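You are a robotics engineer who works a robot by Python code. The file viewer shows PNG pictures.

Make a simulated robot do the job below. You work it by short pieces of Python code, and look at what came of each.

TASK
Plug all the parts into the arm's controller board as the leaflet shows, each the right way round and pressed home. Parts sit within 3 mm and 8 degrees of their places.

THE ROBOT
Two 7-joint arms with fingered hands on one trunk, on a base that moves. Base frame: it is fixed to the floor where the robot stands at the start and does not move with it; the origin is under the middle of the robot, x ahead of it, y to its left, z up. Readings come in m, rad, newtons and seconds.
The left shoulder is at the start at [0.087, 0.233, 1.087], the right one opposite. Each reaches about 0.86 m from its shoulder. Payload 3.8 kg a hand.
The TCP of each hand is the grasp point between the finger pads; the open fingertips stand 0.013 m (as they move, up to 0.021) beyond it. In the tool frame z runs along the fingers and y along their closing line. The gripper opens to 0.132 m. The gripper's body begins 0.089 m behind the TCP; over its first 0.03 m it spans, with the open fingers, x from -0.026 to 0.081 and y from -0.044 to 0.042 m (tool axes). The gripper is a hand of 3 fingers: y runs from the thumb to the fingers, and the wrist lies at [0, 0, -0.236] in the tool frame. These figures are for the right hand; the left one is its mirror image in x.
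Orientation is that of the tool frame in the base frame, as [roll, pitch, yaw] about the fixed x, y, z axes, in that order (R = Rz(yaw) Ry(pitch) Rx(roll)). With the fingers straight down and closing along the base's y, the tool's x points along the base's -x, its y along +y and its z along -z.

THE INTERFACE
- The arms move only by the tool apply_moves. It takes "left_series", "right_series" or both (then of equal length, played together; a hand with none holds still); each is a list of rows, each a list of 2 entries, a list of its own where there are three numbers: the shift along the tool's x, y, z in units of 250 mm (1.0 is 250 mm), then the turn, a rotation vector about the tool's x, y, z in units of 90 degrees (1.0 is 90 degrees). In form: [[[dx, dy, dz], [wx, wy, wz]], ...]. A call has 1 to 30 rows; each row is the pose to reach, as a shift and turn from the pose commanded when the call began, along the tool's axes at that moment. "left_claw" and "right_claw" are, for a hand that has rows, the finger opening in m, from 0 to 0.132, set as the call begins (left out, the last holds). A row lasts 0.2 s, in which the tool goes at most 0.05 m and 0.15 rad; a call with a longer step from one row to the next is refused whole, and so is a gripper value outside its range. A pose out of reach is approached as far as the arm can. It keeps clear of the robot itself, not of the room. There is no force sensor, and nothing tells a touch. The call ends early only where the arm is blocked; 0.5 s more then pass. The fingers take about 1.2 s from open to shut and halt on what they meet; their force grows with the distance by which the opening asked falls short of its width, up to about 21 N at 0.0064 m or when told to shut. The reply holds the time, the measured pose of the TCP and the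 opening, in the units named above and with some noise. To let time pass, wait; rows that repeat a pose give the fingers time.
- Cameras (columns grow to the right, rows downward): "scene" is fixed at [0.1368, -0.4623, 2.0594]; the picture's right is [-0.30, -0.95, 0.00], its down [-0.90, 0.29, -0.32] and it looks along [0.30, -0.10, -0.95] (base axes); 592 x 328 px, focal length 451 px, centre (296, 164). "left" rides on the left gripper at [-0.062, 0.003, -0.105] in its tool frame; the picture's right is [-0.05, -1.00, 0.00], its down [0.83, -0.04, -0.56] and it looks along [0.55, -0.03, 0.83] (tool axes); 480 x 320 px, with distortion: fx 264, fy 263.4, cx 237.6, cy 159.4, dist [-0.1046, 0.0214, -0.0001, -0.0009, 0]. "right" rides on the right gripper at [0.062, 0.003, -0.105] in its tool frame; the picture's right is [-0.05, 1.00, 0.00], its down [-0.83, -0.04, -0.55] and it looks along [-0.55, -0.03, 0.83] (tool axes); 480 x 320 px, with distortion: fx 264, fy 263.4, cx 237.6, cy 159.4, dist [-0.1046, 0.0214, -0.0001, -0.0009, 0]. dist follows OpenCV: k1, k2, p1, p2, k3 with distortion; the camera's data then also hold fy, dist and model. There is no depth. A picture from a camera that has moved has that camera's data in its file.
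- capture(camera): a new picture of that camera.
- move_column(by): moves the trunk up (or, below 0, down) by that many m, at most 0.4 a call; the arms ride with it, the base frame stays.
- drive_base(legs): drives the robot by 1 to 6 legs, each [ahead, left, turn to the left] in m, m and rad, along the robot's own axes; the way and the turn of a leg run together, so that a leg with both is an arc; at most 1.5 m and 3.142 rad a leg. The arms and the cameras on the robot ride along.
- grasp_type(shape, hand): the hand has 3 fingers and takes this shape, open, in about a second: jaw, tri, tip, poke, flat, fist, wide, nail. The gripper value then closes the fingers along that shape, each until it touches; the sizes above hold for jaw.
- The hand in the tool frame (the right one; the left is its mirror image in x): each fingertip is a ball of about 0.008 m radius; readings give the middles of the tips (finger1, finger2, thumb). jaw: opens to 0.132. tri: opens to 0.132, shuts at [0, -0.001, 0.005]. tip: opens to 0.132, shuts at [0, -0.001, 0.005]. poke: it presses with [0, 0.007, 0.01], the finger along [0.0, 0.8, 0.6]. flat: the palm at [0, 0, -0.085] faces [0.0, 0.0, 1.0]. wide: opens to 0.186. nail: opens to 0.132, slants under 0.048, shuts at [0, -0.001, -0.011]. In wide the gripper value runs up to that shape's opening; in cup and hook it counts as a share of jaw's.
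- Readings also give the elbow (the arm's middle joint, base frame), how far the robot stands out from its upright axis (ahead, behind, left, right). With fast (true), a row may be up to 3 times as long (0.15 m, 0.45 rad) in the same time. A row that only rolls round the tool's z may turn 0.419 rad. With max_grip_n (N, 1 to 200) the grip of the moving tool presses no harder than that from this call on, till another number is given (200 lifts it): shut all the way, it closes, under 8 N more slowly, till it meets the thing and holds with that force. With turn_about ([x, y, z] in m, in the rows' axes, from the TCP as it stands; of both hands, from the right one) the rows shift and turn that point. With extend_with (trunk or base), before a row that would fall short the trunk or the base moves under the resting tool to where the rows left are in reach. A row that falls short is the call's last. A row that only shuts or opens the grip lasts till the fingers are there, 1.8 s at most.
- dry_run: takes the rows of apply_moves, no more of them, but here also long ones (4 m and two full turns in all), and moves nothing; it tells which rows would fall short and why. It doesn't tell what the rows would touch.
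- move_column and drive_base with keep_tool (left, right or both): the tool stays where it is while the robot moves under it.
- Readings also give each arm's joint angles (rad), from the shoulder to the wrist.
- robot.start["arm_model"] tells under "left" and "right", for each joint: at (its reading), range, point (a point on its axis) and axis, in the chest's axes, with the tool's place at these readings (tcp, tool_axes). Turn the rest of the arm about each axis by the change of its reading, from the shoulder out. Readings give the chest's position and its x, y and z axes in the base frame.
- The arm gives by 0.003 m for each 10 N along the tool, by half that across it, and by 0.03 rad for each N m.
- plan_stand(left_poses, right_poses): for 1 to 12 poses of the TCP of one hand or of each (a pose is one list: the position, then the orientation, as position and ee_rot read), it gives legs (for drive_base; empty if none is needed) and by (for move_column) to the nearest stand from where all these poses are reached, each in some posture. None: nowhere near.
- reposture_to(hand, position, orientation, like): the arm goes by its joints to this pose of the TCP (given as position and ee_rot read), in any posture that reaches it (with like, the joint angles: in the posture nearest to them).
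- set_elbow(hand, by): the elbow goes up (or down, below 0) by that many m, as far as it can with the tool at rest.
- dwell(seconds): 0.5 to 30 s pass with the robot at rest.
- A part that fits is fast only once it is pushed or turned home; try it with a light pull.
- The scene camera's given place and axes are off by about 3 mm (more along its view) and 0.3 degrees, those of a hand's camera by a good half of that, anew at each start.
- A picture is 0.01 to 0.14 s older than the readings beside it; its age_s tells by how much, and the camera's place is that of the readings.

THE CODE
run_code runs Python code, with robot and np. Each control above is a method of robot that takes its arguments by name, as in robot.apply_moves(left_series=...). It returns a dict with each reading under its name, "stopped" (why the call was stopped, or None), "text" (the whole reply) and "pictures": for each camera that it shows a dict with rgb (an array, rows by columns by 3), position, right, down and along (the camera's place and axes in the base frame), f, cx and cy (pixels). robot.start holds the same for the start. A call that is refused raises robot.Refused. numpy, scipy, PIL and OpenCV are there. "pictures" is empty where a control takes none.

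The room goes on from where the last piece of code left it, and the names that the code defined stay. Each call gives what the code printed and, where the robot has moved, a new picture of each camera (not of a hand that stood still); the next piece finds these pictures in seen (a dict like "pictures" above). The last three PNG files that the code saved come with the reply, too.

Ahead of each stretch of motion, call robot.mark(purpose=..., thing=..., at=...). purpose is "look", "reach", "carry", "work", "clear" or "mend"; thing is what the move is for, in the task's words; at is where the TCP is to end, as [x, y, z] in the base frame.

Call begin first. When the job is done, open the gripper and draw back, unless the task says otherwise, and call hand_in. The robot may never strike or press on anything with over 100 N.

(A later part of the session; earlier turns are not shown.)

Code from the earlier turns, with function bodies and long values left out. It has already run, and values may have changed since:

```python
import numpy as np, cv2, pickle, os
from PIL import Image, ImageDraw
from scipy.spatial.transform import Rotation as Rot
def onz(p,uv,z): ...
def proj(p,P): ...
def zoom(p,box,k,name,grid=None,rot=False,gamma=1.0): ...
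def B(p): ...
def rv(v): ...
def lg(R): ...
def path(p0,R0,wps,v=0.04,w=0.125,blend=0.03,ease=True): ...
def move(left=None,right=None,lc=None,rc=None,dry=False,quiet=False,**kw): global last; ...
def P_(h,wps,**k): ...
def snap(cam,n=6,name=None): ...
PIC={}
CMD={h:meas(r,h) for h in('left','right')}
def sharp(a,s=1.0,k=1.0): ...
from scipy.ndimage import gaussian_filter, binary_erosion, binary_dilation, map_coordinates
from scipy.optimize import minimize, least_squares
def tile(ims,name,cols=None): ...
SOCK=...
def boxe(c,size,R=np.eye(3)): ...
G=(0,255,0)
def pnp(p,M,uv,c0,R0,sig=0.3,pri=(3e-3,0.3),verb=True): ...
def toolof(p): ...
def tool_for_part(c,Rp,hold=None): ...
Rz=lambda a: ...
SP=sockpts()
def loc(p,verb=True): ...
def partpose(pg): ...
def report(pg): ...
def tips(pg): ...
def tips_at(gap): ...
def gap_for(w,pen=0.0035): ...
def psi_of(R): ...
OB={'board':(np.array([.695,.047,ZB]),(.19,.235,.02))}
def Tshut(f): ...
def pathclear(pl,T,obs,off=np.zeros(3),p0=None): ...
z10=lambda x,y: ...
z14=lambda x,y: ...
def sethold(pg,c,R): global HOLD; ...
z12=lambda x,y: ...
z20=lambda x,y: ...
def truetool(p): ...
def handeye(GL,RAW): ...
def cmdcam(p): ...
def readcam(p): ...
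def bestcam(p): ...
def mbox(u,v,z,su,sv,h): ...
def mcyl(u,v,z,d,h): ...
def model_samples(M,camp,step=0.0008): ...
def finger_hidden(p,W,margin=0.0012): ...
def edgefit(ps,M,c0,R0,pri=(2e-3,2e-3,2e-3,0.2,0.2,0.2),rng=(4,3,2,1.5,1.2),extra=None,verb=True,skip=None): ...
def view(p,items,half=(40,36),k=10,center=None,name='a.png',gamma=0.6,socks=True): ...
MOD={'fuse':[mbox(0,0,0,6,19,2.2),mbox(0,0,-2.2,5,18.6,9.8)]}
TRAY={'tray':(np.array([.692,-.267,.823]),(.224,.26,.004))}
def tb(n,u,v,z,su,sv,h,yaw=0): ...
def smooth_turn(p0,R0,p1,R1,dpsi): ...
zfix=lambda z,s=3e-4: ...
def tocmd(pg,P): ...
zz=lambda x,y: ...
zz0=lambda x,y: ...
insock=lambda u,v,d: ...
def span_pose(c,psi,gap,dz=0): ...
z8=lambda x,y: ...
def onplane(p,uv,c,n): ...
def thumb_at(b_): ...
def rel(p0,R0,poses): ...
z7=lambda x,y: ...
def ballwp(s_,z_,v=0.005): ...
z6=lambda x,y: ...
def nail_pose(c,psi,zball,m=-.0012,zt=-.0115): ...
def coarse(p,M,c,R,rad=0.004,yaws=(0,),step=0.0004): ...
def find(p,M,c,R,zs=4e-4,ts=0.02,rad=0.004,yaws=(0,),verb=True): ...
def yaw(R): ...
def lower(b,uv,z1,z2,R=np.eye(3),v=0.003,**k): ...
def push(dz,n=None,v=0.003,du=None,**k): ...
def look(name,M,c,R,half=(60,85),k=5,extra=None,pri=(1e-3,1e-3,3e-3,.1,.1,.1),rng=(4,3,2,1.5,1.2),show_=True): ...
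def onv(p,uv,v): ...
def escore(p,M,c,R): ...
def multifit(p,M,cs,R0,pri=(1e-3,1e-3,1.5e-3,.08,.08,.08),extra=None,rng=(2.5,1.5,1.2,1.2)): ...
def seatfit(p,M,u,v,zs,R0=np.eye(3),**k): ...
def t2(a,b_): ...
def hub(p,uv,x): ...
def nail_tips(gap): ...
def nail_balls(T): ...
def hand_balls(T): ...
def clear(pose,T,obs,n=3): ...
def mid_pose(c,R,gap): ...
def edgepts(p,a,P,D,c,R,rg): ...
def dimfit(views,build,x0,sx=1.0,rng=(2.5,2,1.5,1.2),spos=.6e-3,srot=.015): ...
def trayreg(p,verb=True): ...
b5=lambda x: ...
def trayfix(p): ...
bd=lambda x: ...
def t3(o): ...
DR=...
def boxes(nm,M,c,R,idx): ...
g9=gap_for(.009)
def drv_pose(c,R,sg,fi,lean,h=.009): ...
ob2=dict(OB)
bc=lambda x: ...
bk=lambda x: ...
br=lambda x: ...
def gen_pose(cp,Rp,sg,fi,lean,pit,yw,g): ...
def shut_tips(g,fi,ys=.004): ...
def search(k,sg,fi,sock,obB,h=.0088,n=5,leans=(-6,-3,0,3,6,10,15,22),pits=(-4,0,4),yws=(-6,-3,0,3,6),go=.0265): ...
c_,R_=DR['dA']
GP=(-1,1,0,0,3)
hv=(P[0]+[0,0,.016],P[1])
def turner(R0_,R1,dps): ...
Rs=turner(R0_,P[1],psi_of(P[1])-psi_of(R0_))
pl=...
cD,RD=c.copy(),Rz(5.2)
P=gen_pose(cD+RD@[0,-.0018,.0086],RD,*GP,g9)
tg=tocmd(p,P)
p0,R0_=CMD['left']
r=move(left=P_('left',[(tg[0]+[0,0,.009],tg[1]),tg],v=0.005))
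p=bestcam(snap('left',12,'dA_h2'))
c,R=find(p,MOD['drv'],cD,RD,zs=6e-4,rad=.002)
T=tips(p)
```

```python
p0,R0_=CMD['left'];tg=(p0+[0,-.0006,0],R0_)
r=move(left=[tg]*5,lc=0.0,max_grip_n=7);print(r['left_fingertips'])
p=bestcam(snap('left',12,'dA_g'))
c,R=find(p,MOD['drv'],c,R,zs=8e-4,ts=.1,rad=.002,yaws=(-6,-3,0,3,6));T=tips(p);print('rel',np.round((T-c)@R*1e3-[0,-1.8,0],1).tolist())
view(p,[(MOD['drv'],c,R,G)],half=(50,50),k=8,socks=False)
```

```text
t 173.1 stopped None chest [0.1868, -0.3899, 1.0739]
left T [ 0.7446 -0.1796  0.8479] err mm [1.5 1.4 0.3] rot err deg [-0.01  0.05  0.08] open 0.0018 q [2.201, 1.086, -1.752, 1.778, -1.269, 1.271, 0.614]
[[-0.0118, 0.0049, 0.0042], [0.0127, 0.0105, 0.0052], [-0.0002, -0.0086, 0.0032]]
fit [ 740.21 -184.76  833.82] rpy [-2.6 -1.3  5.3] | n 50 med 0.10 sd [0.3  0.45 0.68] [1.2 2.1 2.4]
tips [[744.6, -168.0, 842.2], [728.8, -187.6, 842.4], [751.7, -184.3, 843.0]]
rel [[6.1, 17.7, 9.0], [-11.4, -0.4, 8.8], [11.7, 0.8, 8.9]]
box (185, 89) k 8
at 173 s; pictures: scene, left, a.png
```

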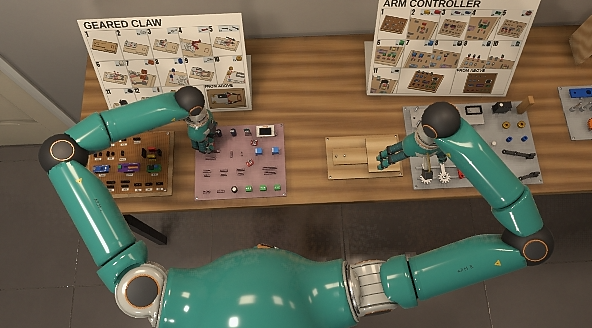

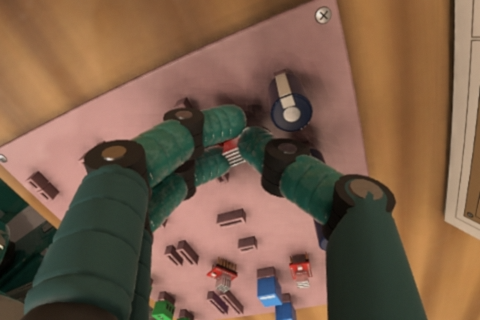

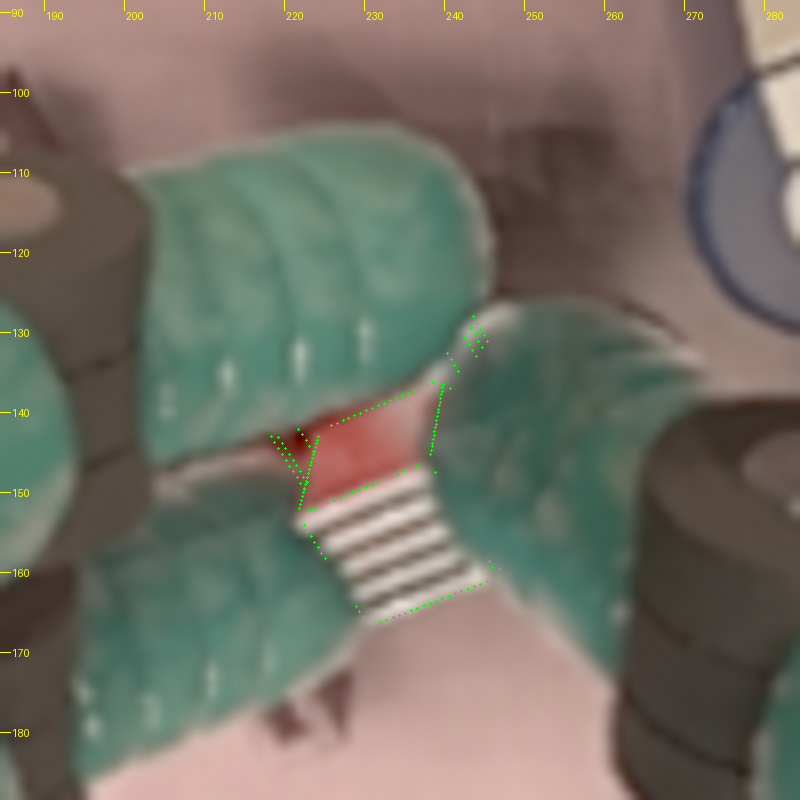

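```python
def photofit(p,ref,P,c0,R0,pri=(1e-3,1e-3,.4e-3,.06,.06,.1),verb=True,margin=.0004):
    """ref=(picture,c,R); P: points on the part's faces; aligns the texture"""
    q,cr,Rr=ref;gray=lambda x:np.log(np.clip(x['rgb'].astype(np.float32),0,255)[...,1]+12)
    ga,gb=gaussian_filter(gray(q),.3),gaussian_filter(gray(p),.3)
    k=~finger_hidden(q,P@Rr.T+cr,margin)&~finger_hidden(p,P@R0.T+c0,margin);P=P[k]
    sm=lambda g,uv:map_coordinates(g,[uv[:,1],uv[:,0]],order=3,mode='nearest')
    a=sm(ga,proj(q,P@Rr.T+cr));Bm=np.c_[np.ones(len(P)),P[:,:2]*100,(P[:,:2]*100)**2];Pi=np.linalg.pinv(Bm);hp=lambda x:x-Bm@(Pi@x);a=hp(a);a/=a.std();pri=np.array(pri)
    def f(x):
        b_=hp(sm(gb,proj(p,P@(rv(x[3:])@R0).T+c0+x[:3])));b_=b_/b_.std();return np.r_[(b_-a)*np.sqrt(600/len(P)),x/pri]
    best=None
    for d in((0,0),(.0007,0),(-.0007,0),(0,.0006),(0,-.0006)):
        o=least_squares(f,np.r_[d,0,0,0,0],x_scale=[1e-3]*3+[.02]*3,loss='soft_l1',f_scale=1.)
        if best is None or o.cost<best.cost:best=o
    o=best;c,R=c0+o.x[:3],rv(o.x[3:])@R0;sd=np.sqrt(np.diag(np.linalg.inv(o.jac.T@o.jac)))
    if verb:print('photo',np.round(c*1e3,2),'rpy',np.round(Rot.from_matrix(R).as_euler('xyz',degrees=True),1),'| n',len(P),'ncc %.3f'%(1-np.mean(o.fun[:-6]**2)*len(P)/1200),'sd',np.round(sd[:3]*1e3,2),np.round(np.degrees(sd[3:]),1))
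    return c,R
gx,gy=np.meshgrid(np.arange(-5.1,5.11,.3),np.arange(-5.1,5.11,.3));PTOP=np.c_[gx.ravel(),gy.ravel()-1.8,np.full(gx.size,10.2)]/1e3
q=bestcam(PIC['dA_h2']);cq,Rq=find(q,MOD['drv'],np.array([.7413,-.1848,.8336]),Rz(5),zs=3e-4,ts=.004,rad=.001)
REF=(q,cq,Rq)
photofit(bestcam(PIC['dA_h']),REF,PTOP,np.array([.7426,-.1848,.8336]),Rz(5))
c,R=photofit(p,REF,PTOP,np.array([.7402,-.1848,.8336]),Rz(5));sethold(p,c,R)
```

```text
fit [ 741.26 -184.83  833.64] rpy [-0.  -0.   3.7] | n 202 med 0.27 sd [0.1  0.17 0.27] [0.2 0.2 0.7]
photo [ 742.36 -184.89  833.46] rpy [-0.1 -0.   4.5] | n 1190 ncc 0.877 sd [0.1  0.15 0.28] [0.1 0.1 0.1]
photo [ 739.67 -184.62  833.58] rpy [ 0.  -0.1  4.4] | n 825 ncc 0.955 sd [0.13 0.19 0.3 ] [0.1 0.1 0.1]
at 173 s; pictures: none, as the robot has not moved
```

```python
from scipy.ndimage import spline_filter
def photofit(p,ref,P,c0,R0,pri=(1e-3,1e-3,.4e-3,.06,.06,.1),verb=True,margin=.0004):
    q,cr,Rr=ref;gray=lambda x:spline_filter(gaussian_filter(np.log(np.clip(x['rgb'].astype(np.float64),0,255)[...,1]+12),.3),3)
    ga,gb=gray(q),gray(p)
    k=~finger_hidden(q,P@Rr.T+cr,margin)&~finger_hidden(p,P@R0.T+c0,margin);P=P[k]
    sm=lambda g,uv:map_coordinates(g,[uv[:,1],uv[:,0]],order=3,mode='mirror',prefilter=False)
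    a=sm(ga,proj(q,P@Rr.T+cr));Pc=(P-P.mean(0))[:,:2]*100;Bm=np.c_[np.ones(len(P)),Pc,Pc**2];Pi=np.linalg.pinv(Bm);hp=lambda x:x-Bm@(Pi@x);a=hp(a);a/=a.std();pri=np.array(pri);S=np.array([1e-3]*3+[.02]*3)
    def f(y):
        x=y*S;b_=hp(sm(gb,proj(p,P@(rv(x[3:])@R0).T+c0+x[:3])));e=(b_/b_.std()-a)/.3
        return np.r_[np.sign(e)*np.sqrt(np.log1p(e*e))*np.sqrt(120/len(P)),x/pri]
    J=lambda y:np.stack([(f(y+d)-f(y-d))/.02 for d in np.eye(6)*.01],1)
    o=min((least_squares(f,np.r_[d,0,0,0,0],jac=J) for d in((0,0),(.7,0),(-.7,0),(0,.6),(0,-.6))),key=lambda o:o.cost)
    x=o.x*S;c,R=c0+x[:3],rv(x[3:])@R0;sd=np.sqrt(np.diag(np.linalg.inv(o.jac.T@o.jac)))*S
    if verb:print('photo',np.round(c*1e3,2),'rpy',np.round(Rot.from_matrix(R).as_euler('xyz',degrees=True),1),'| n',len(P),'cost %.1f'%o.cost,'sd',np.round(sd[:3]*1e3,2),np.round(np.degrees(sd[3:]),1))
    return c,R
photofit(bestcam(PIC['dA_h']),REF,PTOP,np.array([.7426,-.1848,.8336]),Rz(5))
c,R=photofit(p,REF,PTOP,np.array([.7402,-.1848,.8336]),Rz(5))
print('top centre',(c+R@[0,-.0018,.0102])*1e3,'ref',(cq+Rq@[0,-.0018,.0102])*1e3)
```

```text
photo [ 742.81 -184.81  833.54] rpy [-0.1 -2.7  5.4] | n 1190 cost 49.8 sd [0.24 0.27 0.37] [0.7 1.3 0.7]
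photo [ 739.83 -184.59  833.63] rpy [-0.  -1.5  4.9] | n 825 cost 26.5 sd [0.29 0.29 0.37] [0.5 1.7 1. ]
top centre [ 739.7228 -186.3978  843.8288] ref [ 741.3672 -186.6229  843.8417]
at 173 s; pictures: none, as the robot has not moved
```

```python
top=c+R@[0,-.0018,.0102];R=rv(np.radians([0,-.6,0]))@Rz(4.7);c=top-R@[0,-.0018,.0102];sethold(p,c,R);REF2=(p,c,R)
p0,R0_=CMD['left']
robot.mark(purpose='carry',thing='first red driver',at=B([.6315,.135,.868]))
r=move(left=[(p0,R0_)]*2+path(p0,R0_,[(p0+[0,0,.012],None)],v=0.005),max_grip_n=14);print(r['left_fingertips'])
p=bestcam(snap('left',12,'dA_g2'));c,R=report(p)
c,R=photofit(p,REF2,PTOP,c,R);T=tips(p);print('rel',np.round((T-c)@R*1e3-[0,-1.8,0],1).tolist())
tile([view(q,[(MOD['drv'],c_,R_,G)],half=(32,36),k=10,socks=False,name=None) for q,c_,R_ in(REF2,(p,c,R))],'a.png')
```

```text
t 174.7 stopped None chest [0.1868, -0.3899, 1.0739]
left T [ 0.744  -0.1806  0.8591] err mm [ 1.   0.4 -0.5] rot err deg [ 0.01 -0.03  0.03] open 0.0016 q [2.218, 1.093, -1.742, 1.778, -1.253, 1.293, 0.613]
[[-0.0118, 0.0029, 0.0029], [0.0127, 0.0105, 0.0052], [0.0001, -0.0071, 0.0033]]
part [ 739.63 -185.51  844.69] [-0.1 -0.7  4.7]
photo [ 740.06 -185.96  844.65] rpy [ 1.  -3.2  3.1] | n 661 cost 39.2 sd [0.31 0.29 0.37] [0.5 1.8 1.1]
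tips [[746.4, -169.7, 854.5], [728.8, -188.5, 853.5], [750.2, -184.8, 854.0]]
rel [[7.7, 17.8, 9.1], [-10.9, 0.1, 9.5], [10.7, 2.6, 8.8]]
box (202, 103) k 10
box (203, 103) k 10
at 175 s; pictures: scene, left, a.png
```

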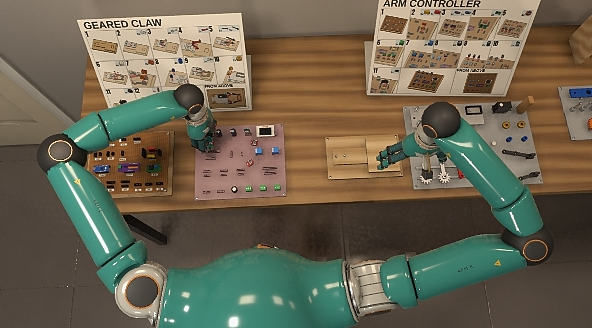

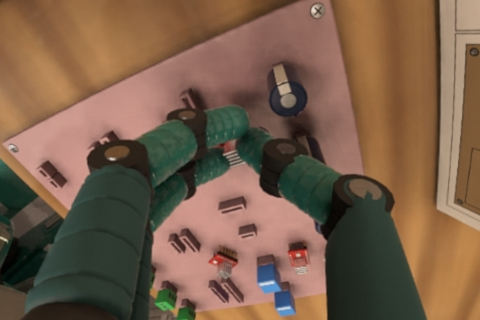

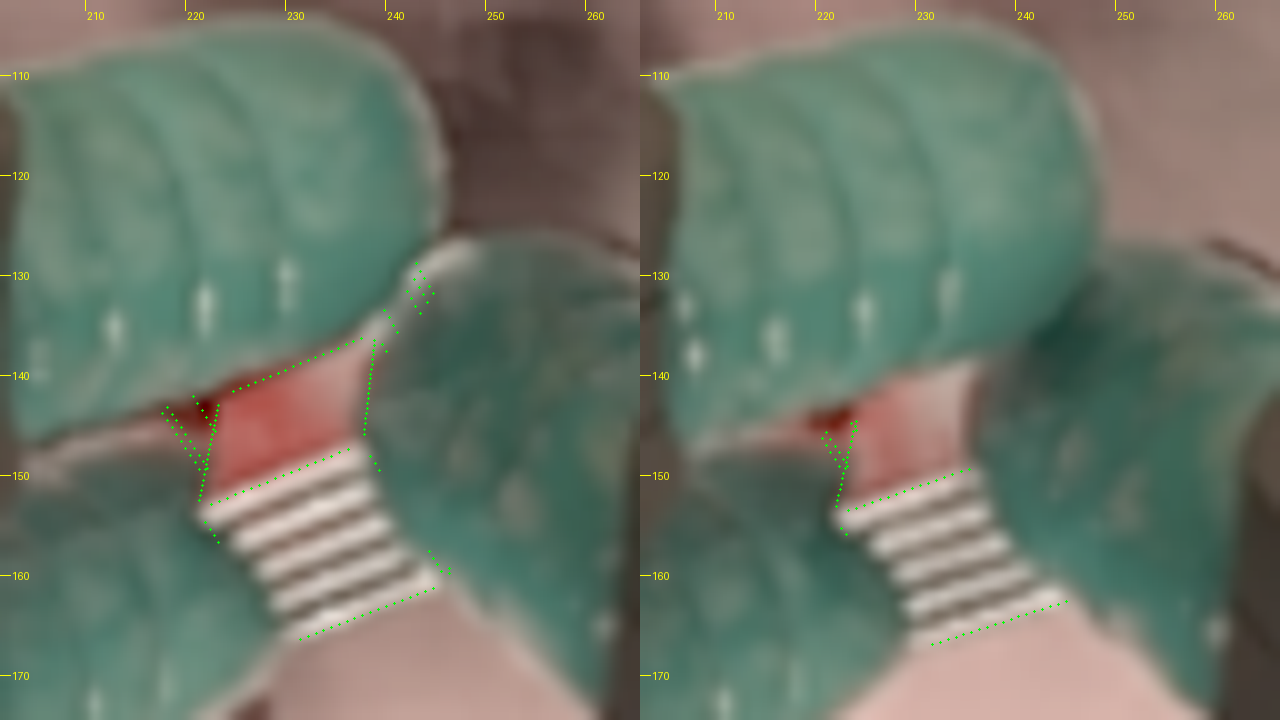

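```python
c,R=partpose(p);c,R=photofit(p,REF2,PTOP,c,R,pri=(1e-3,1e-3,.4e-3,.02,.012,.1));sethold(p,c,R);REF2=(p,c,R)
def dropsock(*names):
    global SP
    k=np.ones(len(SP),bool)
    for n in names:
        for u,v,su,sv in SOCK[n]:k&=~((np.abs(SP[:,0]*1e3-u)<su/2+1)&(np.abs(SP[:,1]*1e3-v)<sv/2+1))
    SP=SP[k]
dropsock('red','yel','servo','cpu','5V')
OFF=np.array([.0006,-.0009,-.0010])
def carry(c_t,R_t,zt=.897,via=None,v=0.04,first=.02,w=.135):
    p0,R0_=CMD['left'];pt,Rt=tool_for_part(c_t,R_t);pt=pt-OFF
    dps=(psi_of(Rt)-psi_of(R0_)+180)%360-180;Rs=turner(R0_,Rt,dps);d=pt-p0;d[2]=0;L=np.linalg.norm(d);e=d/L
    a=p0+e*.003;a[2]=p0[2]+first;m1=p0+e*.05;m1[2]=zt;m2=pt-e*.05;m2[2]=zt
    wps=[(a,Rs(0),.02),(m1,Rs(.2))]+([(np.array([*via,zt]),Rs(.5))] if via else [])+[(m2,Rs(.9)),(pt+[0,0,.009]-e*.006,Rs(1),.03),(pt,Rs(1),.012)]
    return P_('left',wps,v=v,w=w)
pl=carry([.63145,.1318,.8665],np.eye(3),zt=.903)
r=move(left=pl);print(r['left_fingertips'])
b=loc(snap('left',12,'dA_b'));c,R=report(b)
c,R=photofit(b,REF2,PTOP,c,R,pri=(1e-3,1e-3,.4e-3,.02,.012,.1))
view(b,[(MOD['drv'],c,R,G)],half=(60,60),k=7)
```

```text
photo [ 739.69 -186.03  844.61] rpy [ 0.9 -0.9  1.8] | n 661 cost 40.1 sd [0.17 0.27 0.36] [0.5 0.7 0.6]
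t 177.5 stopped None chest [0.187, -0.3916, 1.0739]
left T [0.6353 0.138  0.881 ] err mm [-0.3  0.8  0.6] rot err deg [ 0.2  -0.2  -0.02] open 0.0021 q [2.152, 1.981, -1.789, 1.929, -1.316, 1.456, -0.14]
[[-0.0118, 0.0029, 0.0029], [0.0127, 0.0105, 0.0052], [-0.0003, -0.0076, 0.0034]]
cell 0 0 cost 0.224 next 0.237 | tool-cmd mm [-0.01  0.15 -0.66] deg [ 0.13 -0.21 -0.05]
part [630.88 132.88 866.81] [ 0.1 -0.2 -0. ]
photo [630.81 132.5  866.6 ] rpy [ 1.8 -0.1  0.2] | n 656 cost 50.4 sd [0.18 0.28 0.36] [0.5 0.6 0.6]
box (174, 79) k 7
at 178 s; pictures: scene, left, a.png
```

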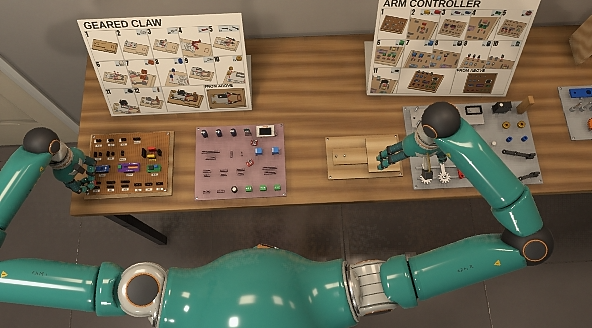

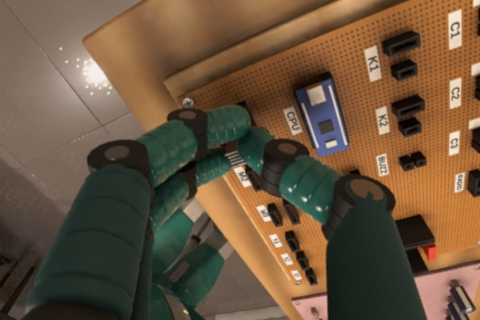

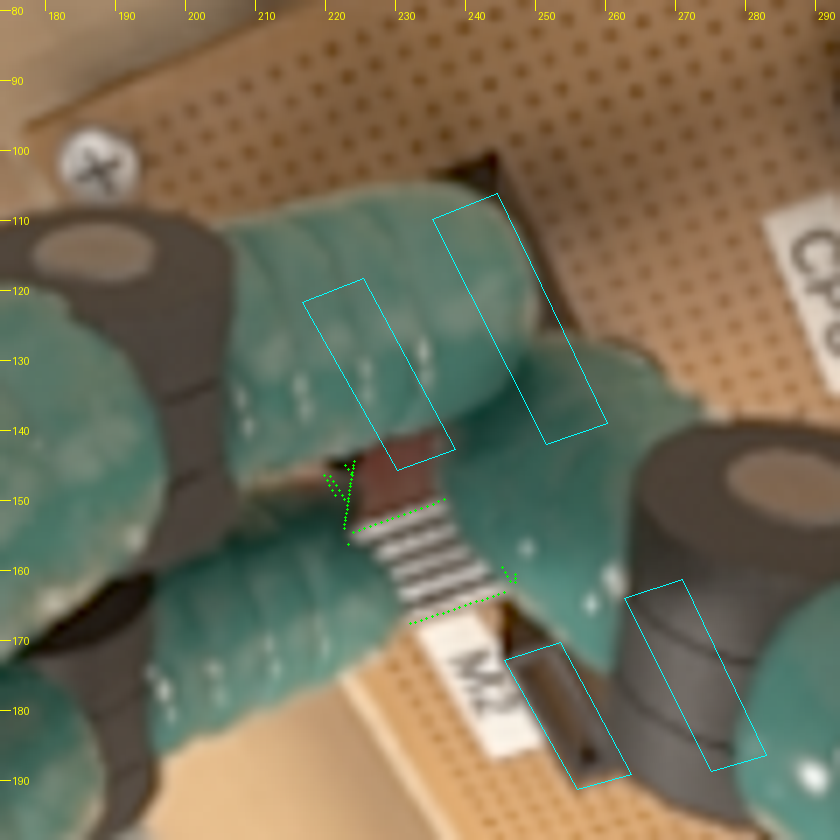

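```python
top=c+R@[0,-.0018,.0102];R=rv(np.radians([.8,-.1,.2]));c=top-R@[0,-.0018,.0102];sethold(b,c,R);print(c*1e3)
REF3=(b,c,R)
r=lower(b,(.63145,.1318),.862,.8568);print(r['left_fingertips'])
b=loc(snap('left',12,'dA_b2'));c,R=report(b)
c,R=photofit(b,REF3,PTOP,c,R,pri=(1e-3,1e-3,.6e-3,.05,.03,.1));T=tips(b);print('rel',np.round((T-c)@R*1e3-[0,-1.8,0],1).tolist())
tile([view(q,[(MOD['drv'],c_,R_,G)],half=(32,36),k=10,name=None) for q,c_,R_ in(REF3,(b,c,R))],'a.png')
```

```text
[630.8199 132.3275 866.5619]
t 178.9 stopped None chest [0.1865, -0.3917, 1.0739]
left T [0.6348 0.1373 0.8737] err mm [-1.4  0.5  3.1] rot err deg [0.04 0.21 0.13] open 0.0013 q [2.133, 1.967, -1.799, 1.913, -1.304, 1.435, -0.155]
[[-0.0118, 0.0029, 0.0029], [0.0127, 0.0105, 0.0052], [-0.0003, -0.0076, 0.0034]]
cell 0 0 cost 0.229 next 0.248 | tool-cmd mm [ 0.02 -0.17  1.58] deg [0.15 0.25 0.1 ]
part [631.39 131.47 859.08] [0.  0.5 0.1]
photo [631.83 131.11 859.13] rpy [-1.1  0.4  0.6] | n 725 cost 46.1 sd [0.28 0.42 0.51] [0.6 1.3 0.8]
tips [[638.9, 148.3, 868.6], [620.7, 130.2, 868.5], [642.8, 133.3, 868.3]]
rel [[7.2, 18.8, 9.9], [-11.2, 0.8, 9.3], [10.9, 3.6, 9.3]]
box (203, 104) k 10
box (204, 104) k 10
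at 179 s; pictures: scene, left, a.png
```

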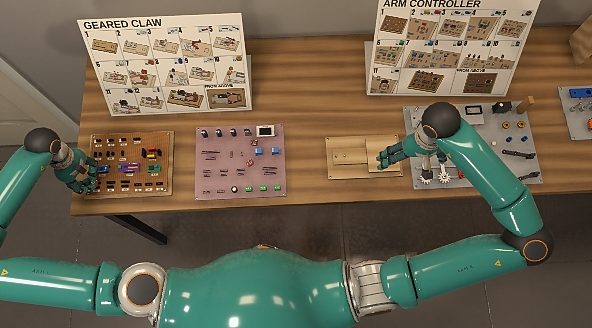

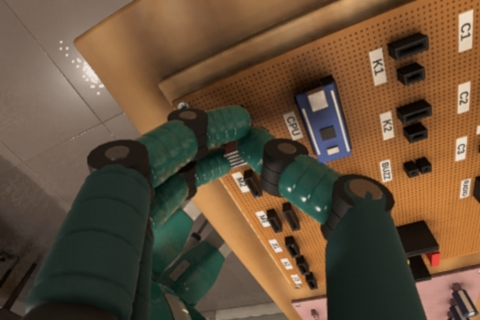

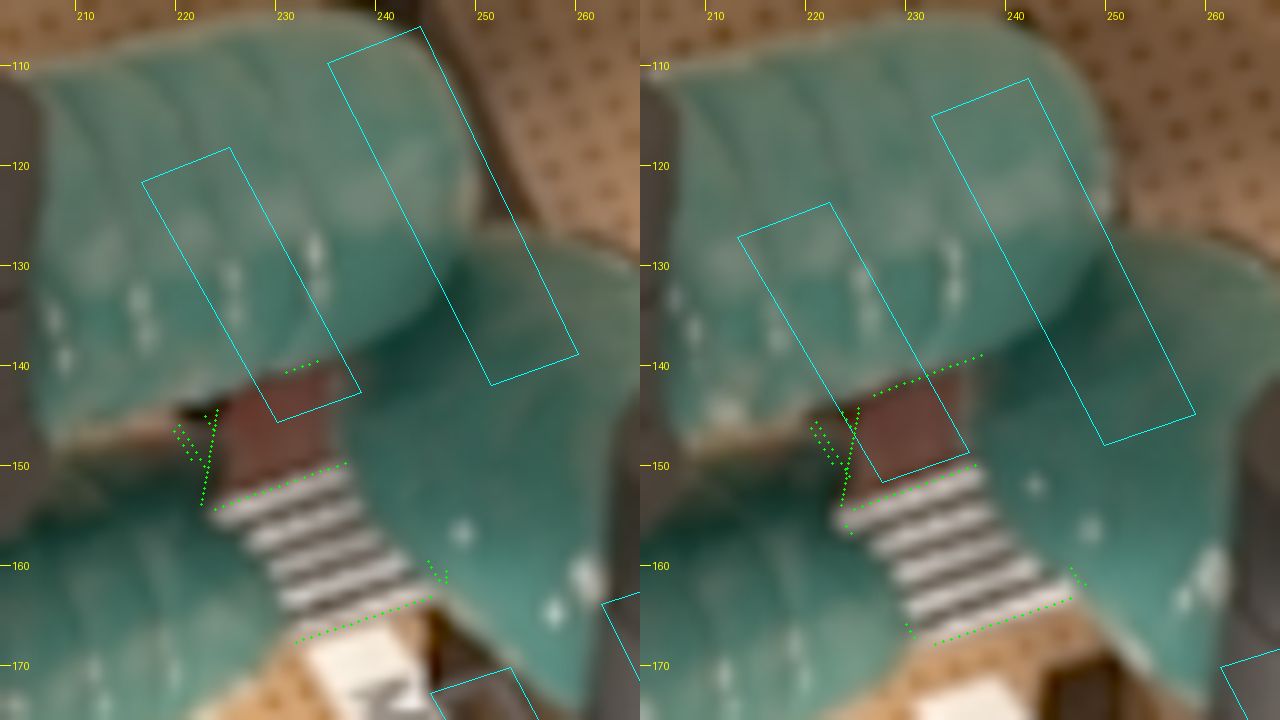

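```python
robot.mark(purpose='work',thing='first red driver',at=B([.636,.137,.868]))
z0=toolof(b)[0][2];REF4=(b,c,R)
r=push(.008,20,du=-.0003)
b=loc(snap('left',12,'dA_b3'));print('tool went',(toolof(b)[0][2]-z0)*1e3);c,R=report(b)
c,R=photofit(b,REF4,PTOP,c,R,pri=(1e-3,1e-3,1.5e-3,.08,.05,.1));T=tips(b);print('rel',np.round((T-c)@R*1e3-[0,-1.8,0],1).tolist())
tile([view(q,[(MOD['drv'],c_,R_,G)],half=(32,36),k=10,name=None) for q,c_,R_ in(REF4,(b,c,R))],'a.png')
```

```text
t 180.0 stopped None chest [0.1847, -0.3914, 1.0748]
left T [0.6364 0.138  0.8728] err mm [ 0.5  1.1 10.2] rot err deg [0.12 0.23 0.29] open 0.0034 q [2.126, 1.962, -1.798, 1.908, -1.302, 1.429, -0.155]
[[-0.0116, 0.0017, 0.0029], [0.0125, 0.0094, 0.0042], [0.0, -0.0069, 0.0016]]
cell 0 0 cost 0.228 next 0.248 | tool-cmd mm [ 1.05 -0.57  8.58] deg [0.14 0.22 0.18]
tool went -1.0073781558522787
part [632.14 131.06 858.07] [0.  0.4 0.2]
photo [633.04 130.56 859.12] rpy [-2.7 -1.   1.8] | n 402 cost 33.5 sd [0.4  0.71 0.86] [0.9 1.7 1. ]
tips [[640.6, 147.2, 867.6], [622.5, 129.5, 868.4], [642.9, 133.0, 869.2]]
rel [[8.2, 17.8, 9.0], [-10.4, 0.6, 9.4], [10.1, 3.5, 10.0]]
box (204, 104) k 10
box (204, 105) k 10
at 180 s; pictures: scene, a.png
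```

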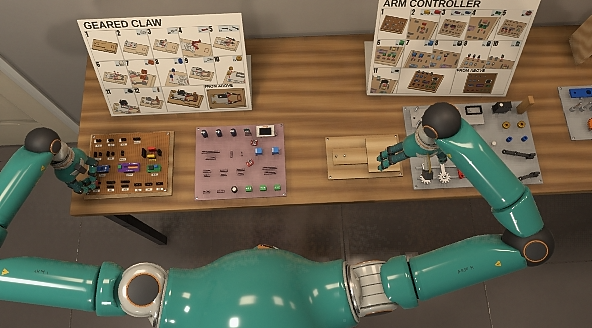

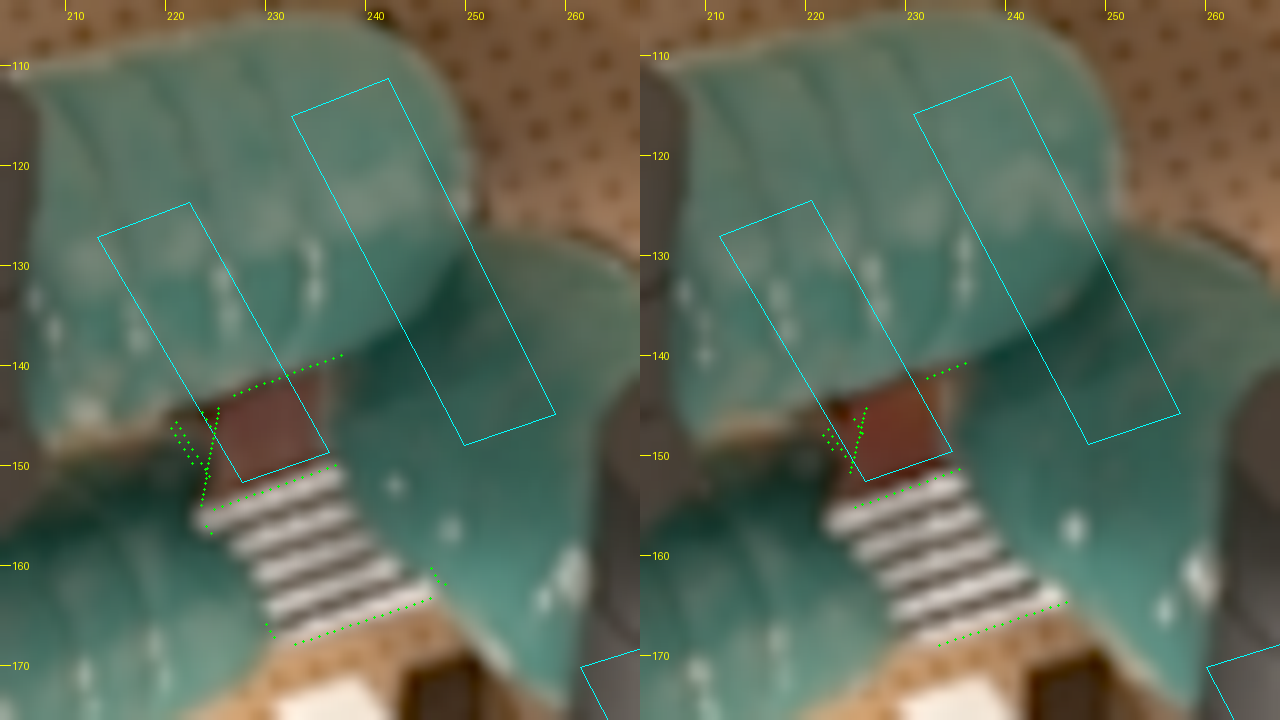

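```python
p0,R0_=CMD['left'];robot.mark(purpose='mend',thing='first red driver',at=B(p0+[0,0,.010]))
r=move(left=P_('left',[(p0+[.0003,0,.0095],None)],v=0.004),max_grip_n=8)
r=move(left=[CMD['left']]*2,lc=0.011);print(r['left_fingertips'])
b=loc(snap('left',12,'dA_b4'))
c,R=multifit(b,MOD['drv'],[(.6315+du,.1318+dv,z) for du in(-.0007,.0007) for dv in(-.0007,.0007) for z in(.8585,.860)],np.eye(3));T=tips(b);print('rel',np.round((T-c)@R*1e3-[0,-1.8,0],1).tolist())
view(b,[(MOD['drv'],c,R,G)],half=(40,45),k=10)
```

```text
t 181.1 stopped None chest [0.1859, -0.3902, 1.0732]
left T [0.6364 0.1378 0.8743] err mm [0.2 0.9 2.2] rot err deg [0.19 0.13 0.13] open 0.0015 q [2.126, 1.967, -1.789, 1.913, -1.302, 1.436, -0.154]
t 182.6 stopped None chest [0.1861, -0.3901, 1.0733]
left T [0.636  0.1369 0.8729] err mm [-0.2  0.1  0.8] rot err deg [0.29 0.08 0.24] open 0.0112 q [2.124, 1.967, -1.792, 1.915, -1.306, 1.431, -0.152]
[[-0.0124, 0.0122, 0.0043], [0.0121, 0.0138, 0.0062], [0.0, -0.0135, 0.0041]]
cell 0 0 cost 0.261 next 0.277 | tool-cmd mm [ 0.42 -0.39 -0.81] deg [0.16 0.16 0.15]
best 0.994 [632.59 131.56 860.49] [-2.1  0.3 -1. ] | others [(0.993, np.float64(859.6)), (0.99, np.float64(861.0)), (0.969, np.float64(859.8)), (0.891, np.float64(858.1)), (0.86, np.float64(859.3)), (0.779, np.float64(860.9)), (0.74, np.float64(859.5))]
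tips [[631.3, 152.9, 866.8], [618.3, 132.0, 866.7], [648.2, 130.0, 866.5]]
rel [[-1.7, 22.9, 7.1], [-14.3, 1.7, 6.1], [15.6, 0.3, 6.0]]
box (195, 96) k 10
at 183 s; pictures: scene, left, a.png
```

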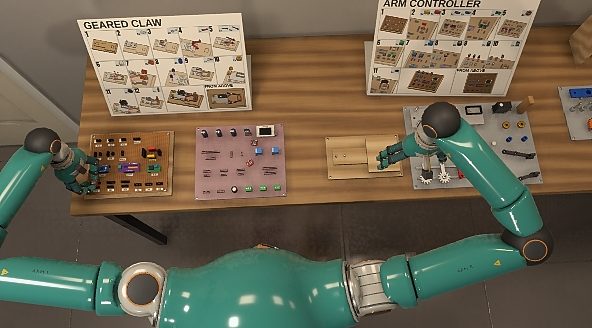

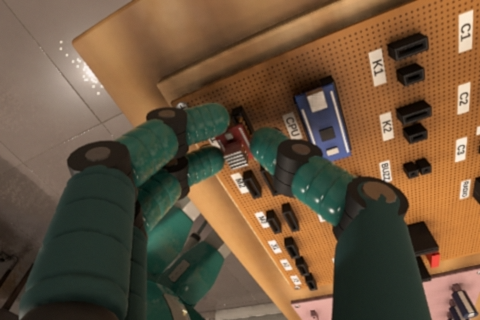

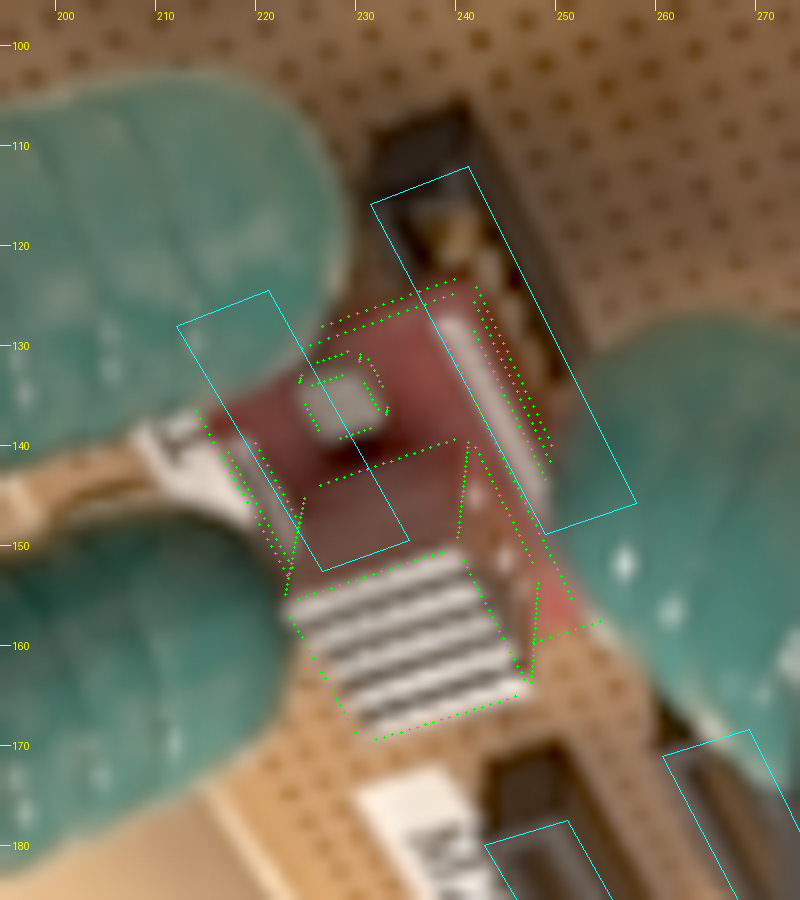

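```python
cq,Rq=edgefit(b,MOD['drv'],c,R,rng=(1.5,1.2,1.2),pri=(1e-3,1e-3,.5e-3,.03,.03,.05));REF5=(b,cq,Rq)
P=gen_pose(cq+[0,-.0018,.0082],Rz(-.5),-1,1,0,1.5,2,g9);tg=tocmd(b,P);print((tg[0]-CMD['left'][0])*1e3,np.degrees(lg(tg[1]@CMD['left'][1].T)))
r=move(left=[tg]*2,quiet=True)
b=loc(snap('left',12,'dA_b5'));c,R=edgefit(b,MOD['drv'],cq,Rq,rng=(2,1.5,1.2),pri=(1e-3,1e-3,.5e-3,.03,.03,.05));T=tips(b);print('rel',np.round((T-c)@R*1e3-[0,-1.8,0],1).tolist());REF5=(b,c,R)
r=move(left=[tg]*6,lc=0.0,max_grip_n=7);print(r['left_fingertips'])
b=loc(snap('left',16,'dA_b6'))
c,R=photofit(b,REF5,PTOP,c+[-.001,0,0],R,pri=(1e-3,1e-3,.4e-3,.05,.05,.1));T=tips(b);print('rel',np.round((T-c)@R*1e3-[0,-1.8,0],1).tolist())
tile([view(q,[(MOD['drv'],c_,R_,G)],half=(32,36),k=10,name=None,gamma=.5) for q,c_,R_ in(REF5,(b,c,R))],'a.png')
```

```text
fit [632.66 131.72 860.78] rpy [-2.3  0.2 -1.3] | n 202 med 0.24 sd [0.15 0.25 0.39] [0.8 0.6 0.8]
[-1.3236 -0.8671  1.7257] [ 1.5539  0.2346 -4.6918]
cell 0 0 cost 0.252 next 0.276 | tool-cmd mm [ 0.3  -0.   -1.32] deg [-0.07 -0.17  0.11]
fit [632.79 131.6  860.81] rpy [-2.4 -0.3 -1.7] | n 145 med 0.39 sd [0.19 0.3  0.42] [1.2 0.9 1. ]
tips [[631.2, 153.0, 868.4], [616.6, 133.1, 867.8], [646.2, 128.7, 867.5]]
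rel [[-2.1, 22.8, 8.5], [-16.2, 2.6, 7.1], [13.5, -1.0, 6.5]]
t 185.0 stopped None chest [0.186, -0.3901, 1.0733]
left T [0.6344 0.1378 0.8749] err mm [-0.5  1.9  1.1] rot err deg [-0.09 -0.19  0.2 ] open 0.0001 q [2.122, 1.967, -1.778, 1.937, -1.332, 1.447, -0.202]
[[-0.0112, 0.003, 0.0038], [0.0111, 0.0097, 0.0056], [-0.0004, -0.0079, 0.0037]]
cell 0 0 cost 0.176 next 0.201 | tool-cmd mm [ 0.15  0.02 -0.52] deg [-0.07 -0.12  0.16]
photo [631.22 131.61 861.08] rpy [-10.5  -0.5   3. ] | n 689 cost 121.1 sd [0.36 0.35 0.37] [1.4 2.1 1.1]
tips [[638.2, 147.0, 869.2], [620.5, 131.8, 868.9], [641.6, 132.1, 869.1]]
rel [[7.8, 15.1, 10.6], [-10.6, 1.1, 7.9], [10.5, 0.3, 7.7]]
box (207, 103) k 10
box (205, 104) k 10
at 185 s; pictures: scene, left, a.png
```

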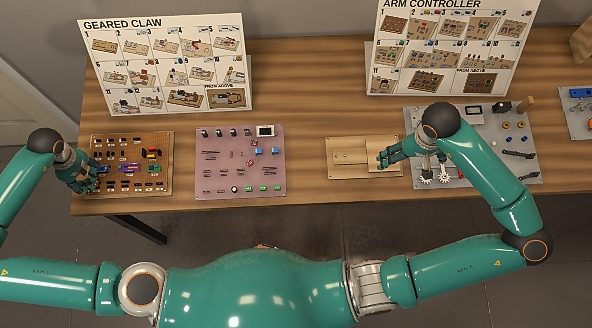

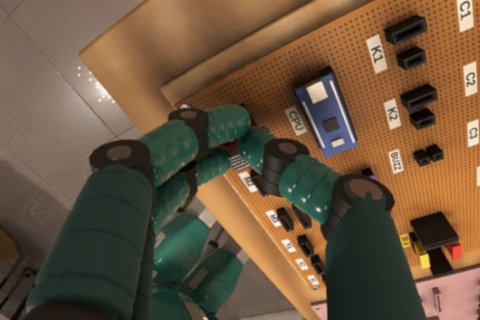

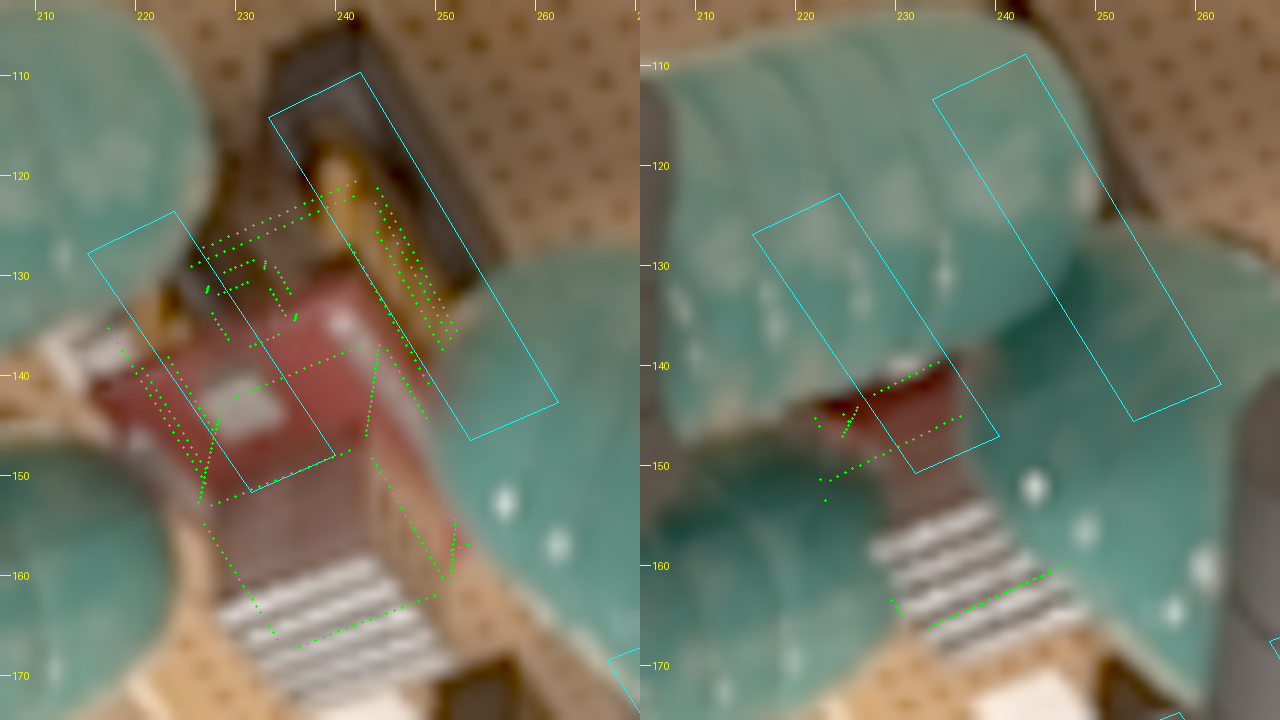

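```python
b5_=loc(PIC['dA_b5']);b4_=loc(PIC['dA_b4'])
tile([zoom(sharp(q['rgb'],1,.5),(200,100,270,185),8,None,grid=10,gamma=.55) for q in(b4_,b5_,b)],'b.png')
# points on the driver picked in the picture
Mp=np.array([[-4.5,2.7,10.2],[4.5,2.7,10.2],[4.5,-6.3,10.2],[0,7.6,2.3],[-7.65,10.2,0],[7.65,10.2,0],[6.35,8.2,.3]])/1e3
uv=[(228,163.3),(243.3,158),(251.8,168.8),(231,143.8),(215,142.8),(241,129),(240.6,134.7)]
c5_,R5_,_=pnp(b5_,Mp,uv,np.array([.632,.13,.859]),rv([.2,0,0]),sig=.5)
print(c5_*1e3,Rot.from_matrix(R5_).as_euler('xyz',degrees=True))
c5_,R5_=edgefit(b5_,MOD['drv'],c5_,R5_,rng=(2,1.5,1.2,1.2),pri=(1e-3,1e-3,1e-3,.1,.1,.1))
for s,L in((6.35,8.2),(-6.35,6.4)):print('pin tips',[np.round((c5_+R5_@np.array([s,y,-11])/1e3)*1e3,1).tolist() for y in(L,-L)])
view(b5_,[(MOD['drv'],c5_,R5_,G)],half=(40,45),k=10)
```

```text
cell 0 0 cost 0.252 next 0.276 | tool-cmd mm [ 0.3  -0.   -1.32] deg [-0.07 -0.17  0.11]
cell 0 0 cost 0.261 next 0.277 | tool-cmd mm [ 0.42 -0.39 -0.81] deg [0.16 0.16 0.15]
res px [-0.6  0.6 -0.  -0.8  0.7 -0.3 -0.6 -0.7  0.  -0.2  0.1  1.4  0.4 -0. ] sd mm [0.57 0.62 1.09] sd deg [2.3 2.1 1.3]
[630.8414 128.6048 861.0498] [ 8.4662 -2.0916  1.3055]
fit [630.44 128.34 860.91] rpy [ 8.4 -1.1 -0.5] | n 199 med 0.20 sd [0.23 0.3  0.51] [1.1 0.8 0.8]
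pin tips [[637.1, 138.0, 851.3], [637.0, 121.8, 849.0]]
pin tips [[624.4, 136.3, 850.8], [624.3, 123.7, 849.0]]
box (198, 101) k 10
at 185 s; pictures: b.png, a.png
```

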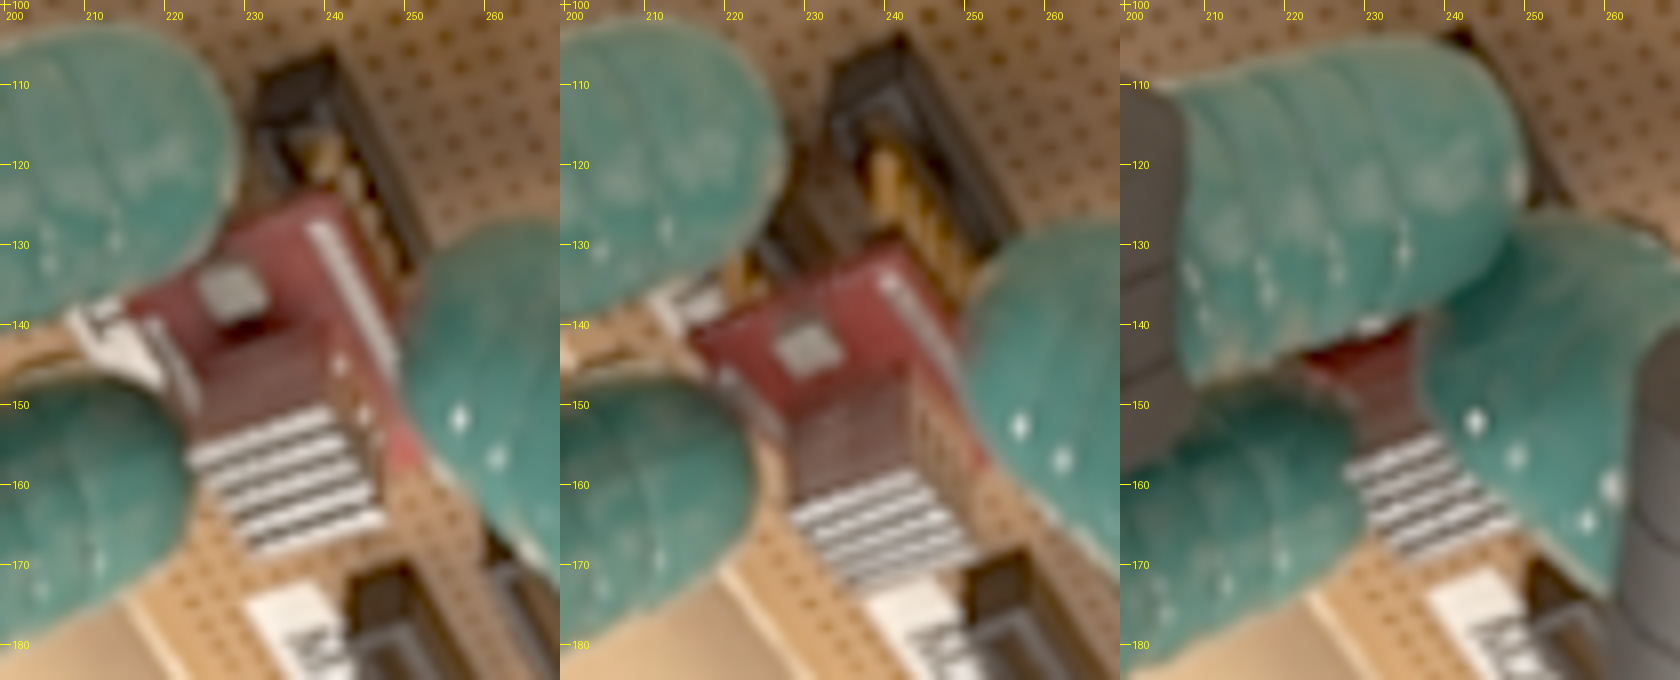

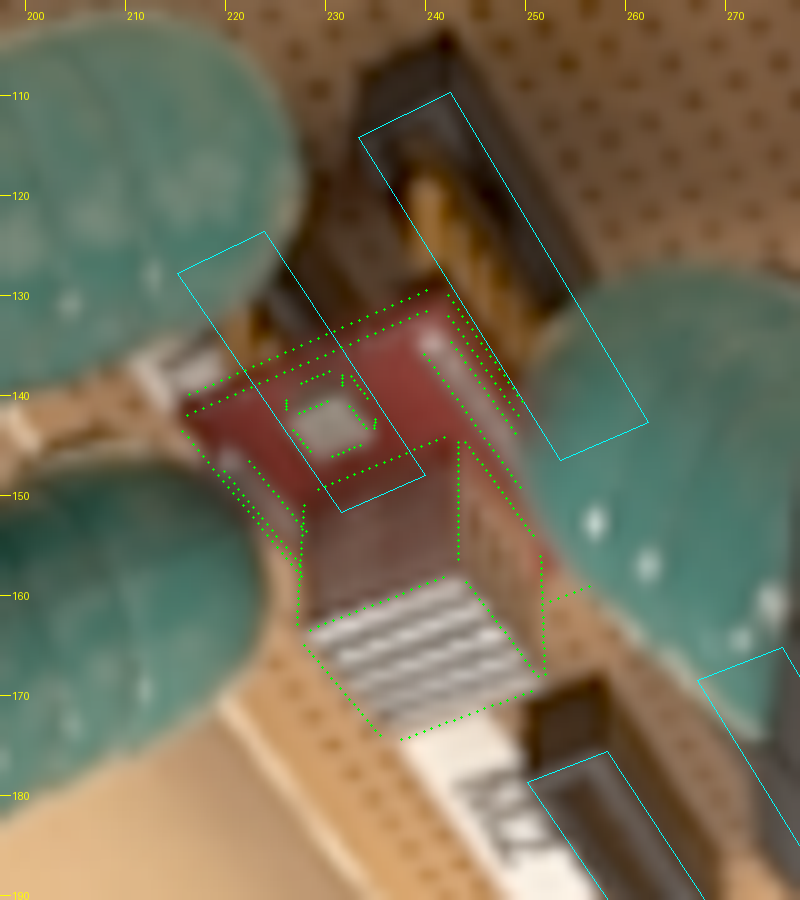

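```python
for roll in(2,8):
    R0q=rv([np.radians(roll),0,0]);top=onz(b,(238.6,161.7),.8708);c0q=top-R0q@[0,-.0018,.0102]
    c,R=photofit(b,(b5_,c5_,R5_),PTOP,c0q,R0q,pri=(1e-3,1e-3,.6e-3,.1,.07,.1))
    c1,R1=photofit(b,(b4_,cq,Rq),PTOP,c0q,R0q,pri=(1e-3,1e-3,.6e-3,.1,.07,.1))
T=tips(b);print('rel',np.round((T-c)@R*1e3-[0,-1.8,0],1).tolist())
for s,L in((6.35,8.2),(-6.35,6.4)):print('pin tips',[np.round((c+R@np.array([s,y,-11])/1e3)*1e3,1).tolist() for y in(L,-L)])
im=zoom(sharp(b['rgb'],1,.5),(212,125,262,180),18,None,grid=10,gamma=.5);d=ImageDraw.Draw(im)
for m in MOD['drv'][:3]:
    for a_,b_ in boxe(m[1],m[2]):d.line([tuple(x) for x in (proj(b,np.array([a_,b_])@R.T+c)-[212,125]+.5)*18],fill=(0,255,0))
im.save('a.png')
```

```text
photo [630.95 129.76 860.58] rpy [ 3.  -0.   0.9] | n 779 cost 87.0 sd [0.34 0.39 0.52] [0.7 1.7 1. ]
photo [630.67 130.05 860.45] rpy [ 5.5 -0.7 -0.9] | n 779 cost 45.4 sd [0.29 0.38 0.52] [0.5 1.4 0.9]
photo [631.45 130.45 860.92] rpy [ 5.7 -0.8  2.1] | n 774 cost 86.1 sd [0.32 0.38 0.53] [0.6 1.6 0.9]
photo [630.92 130.41 860.93] rpy [ 6.  -1.2 -0.6] | n 774 cost 44.7 sd [0.29 0.38 0.52] [0.5 1.4 0.8]
tips [[638.2, 147.0, 869.2], [620.5, 131.8, 868.9], [641.6, 132.1, 869.1]]
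rel [[7.5, 18.8, 6.5], [-10.8, 4.3, 7.9], [10.3, 3.8, 7.8]]
pin tips [[637.6, 139.9, 850.9], [638.2, 123.6, 849.2]]
pin tips [[625.0, 137.7, 850.5], [625.5, 124.9, 849.3]]
at 185 s; pictures: a.png
```

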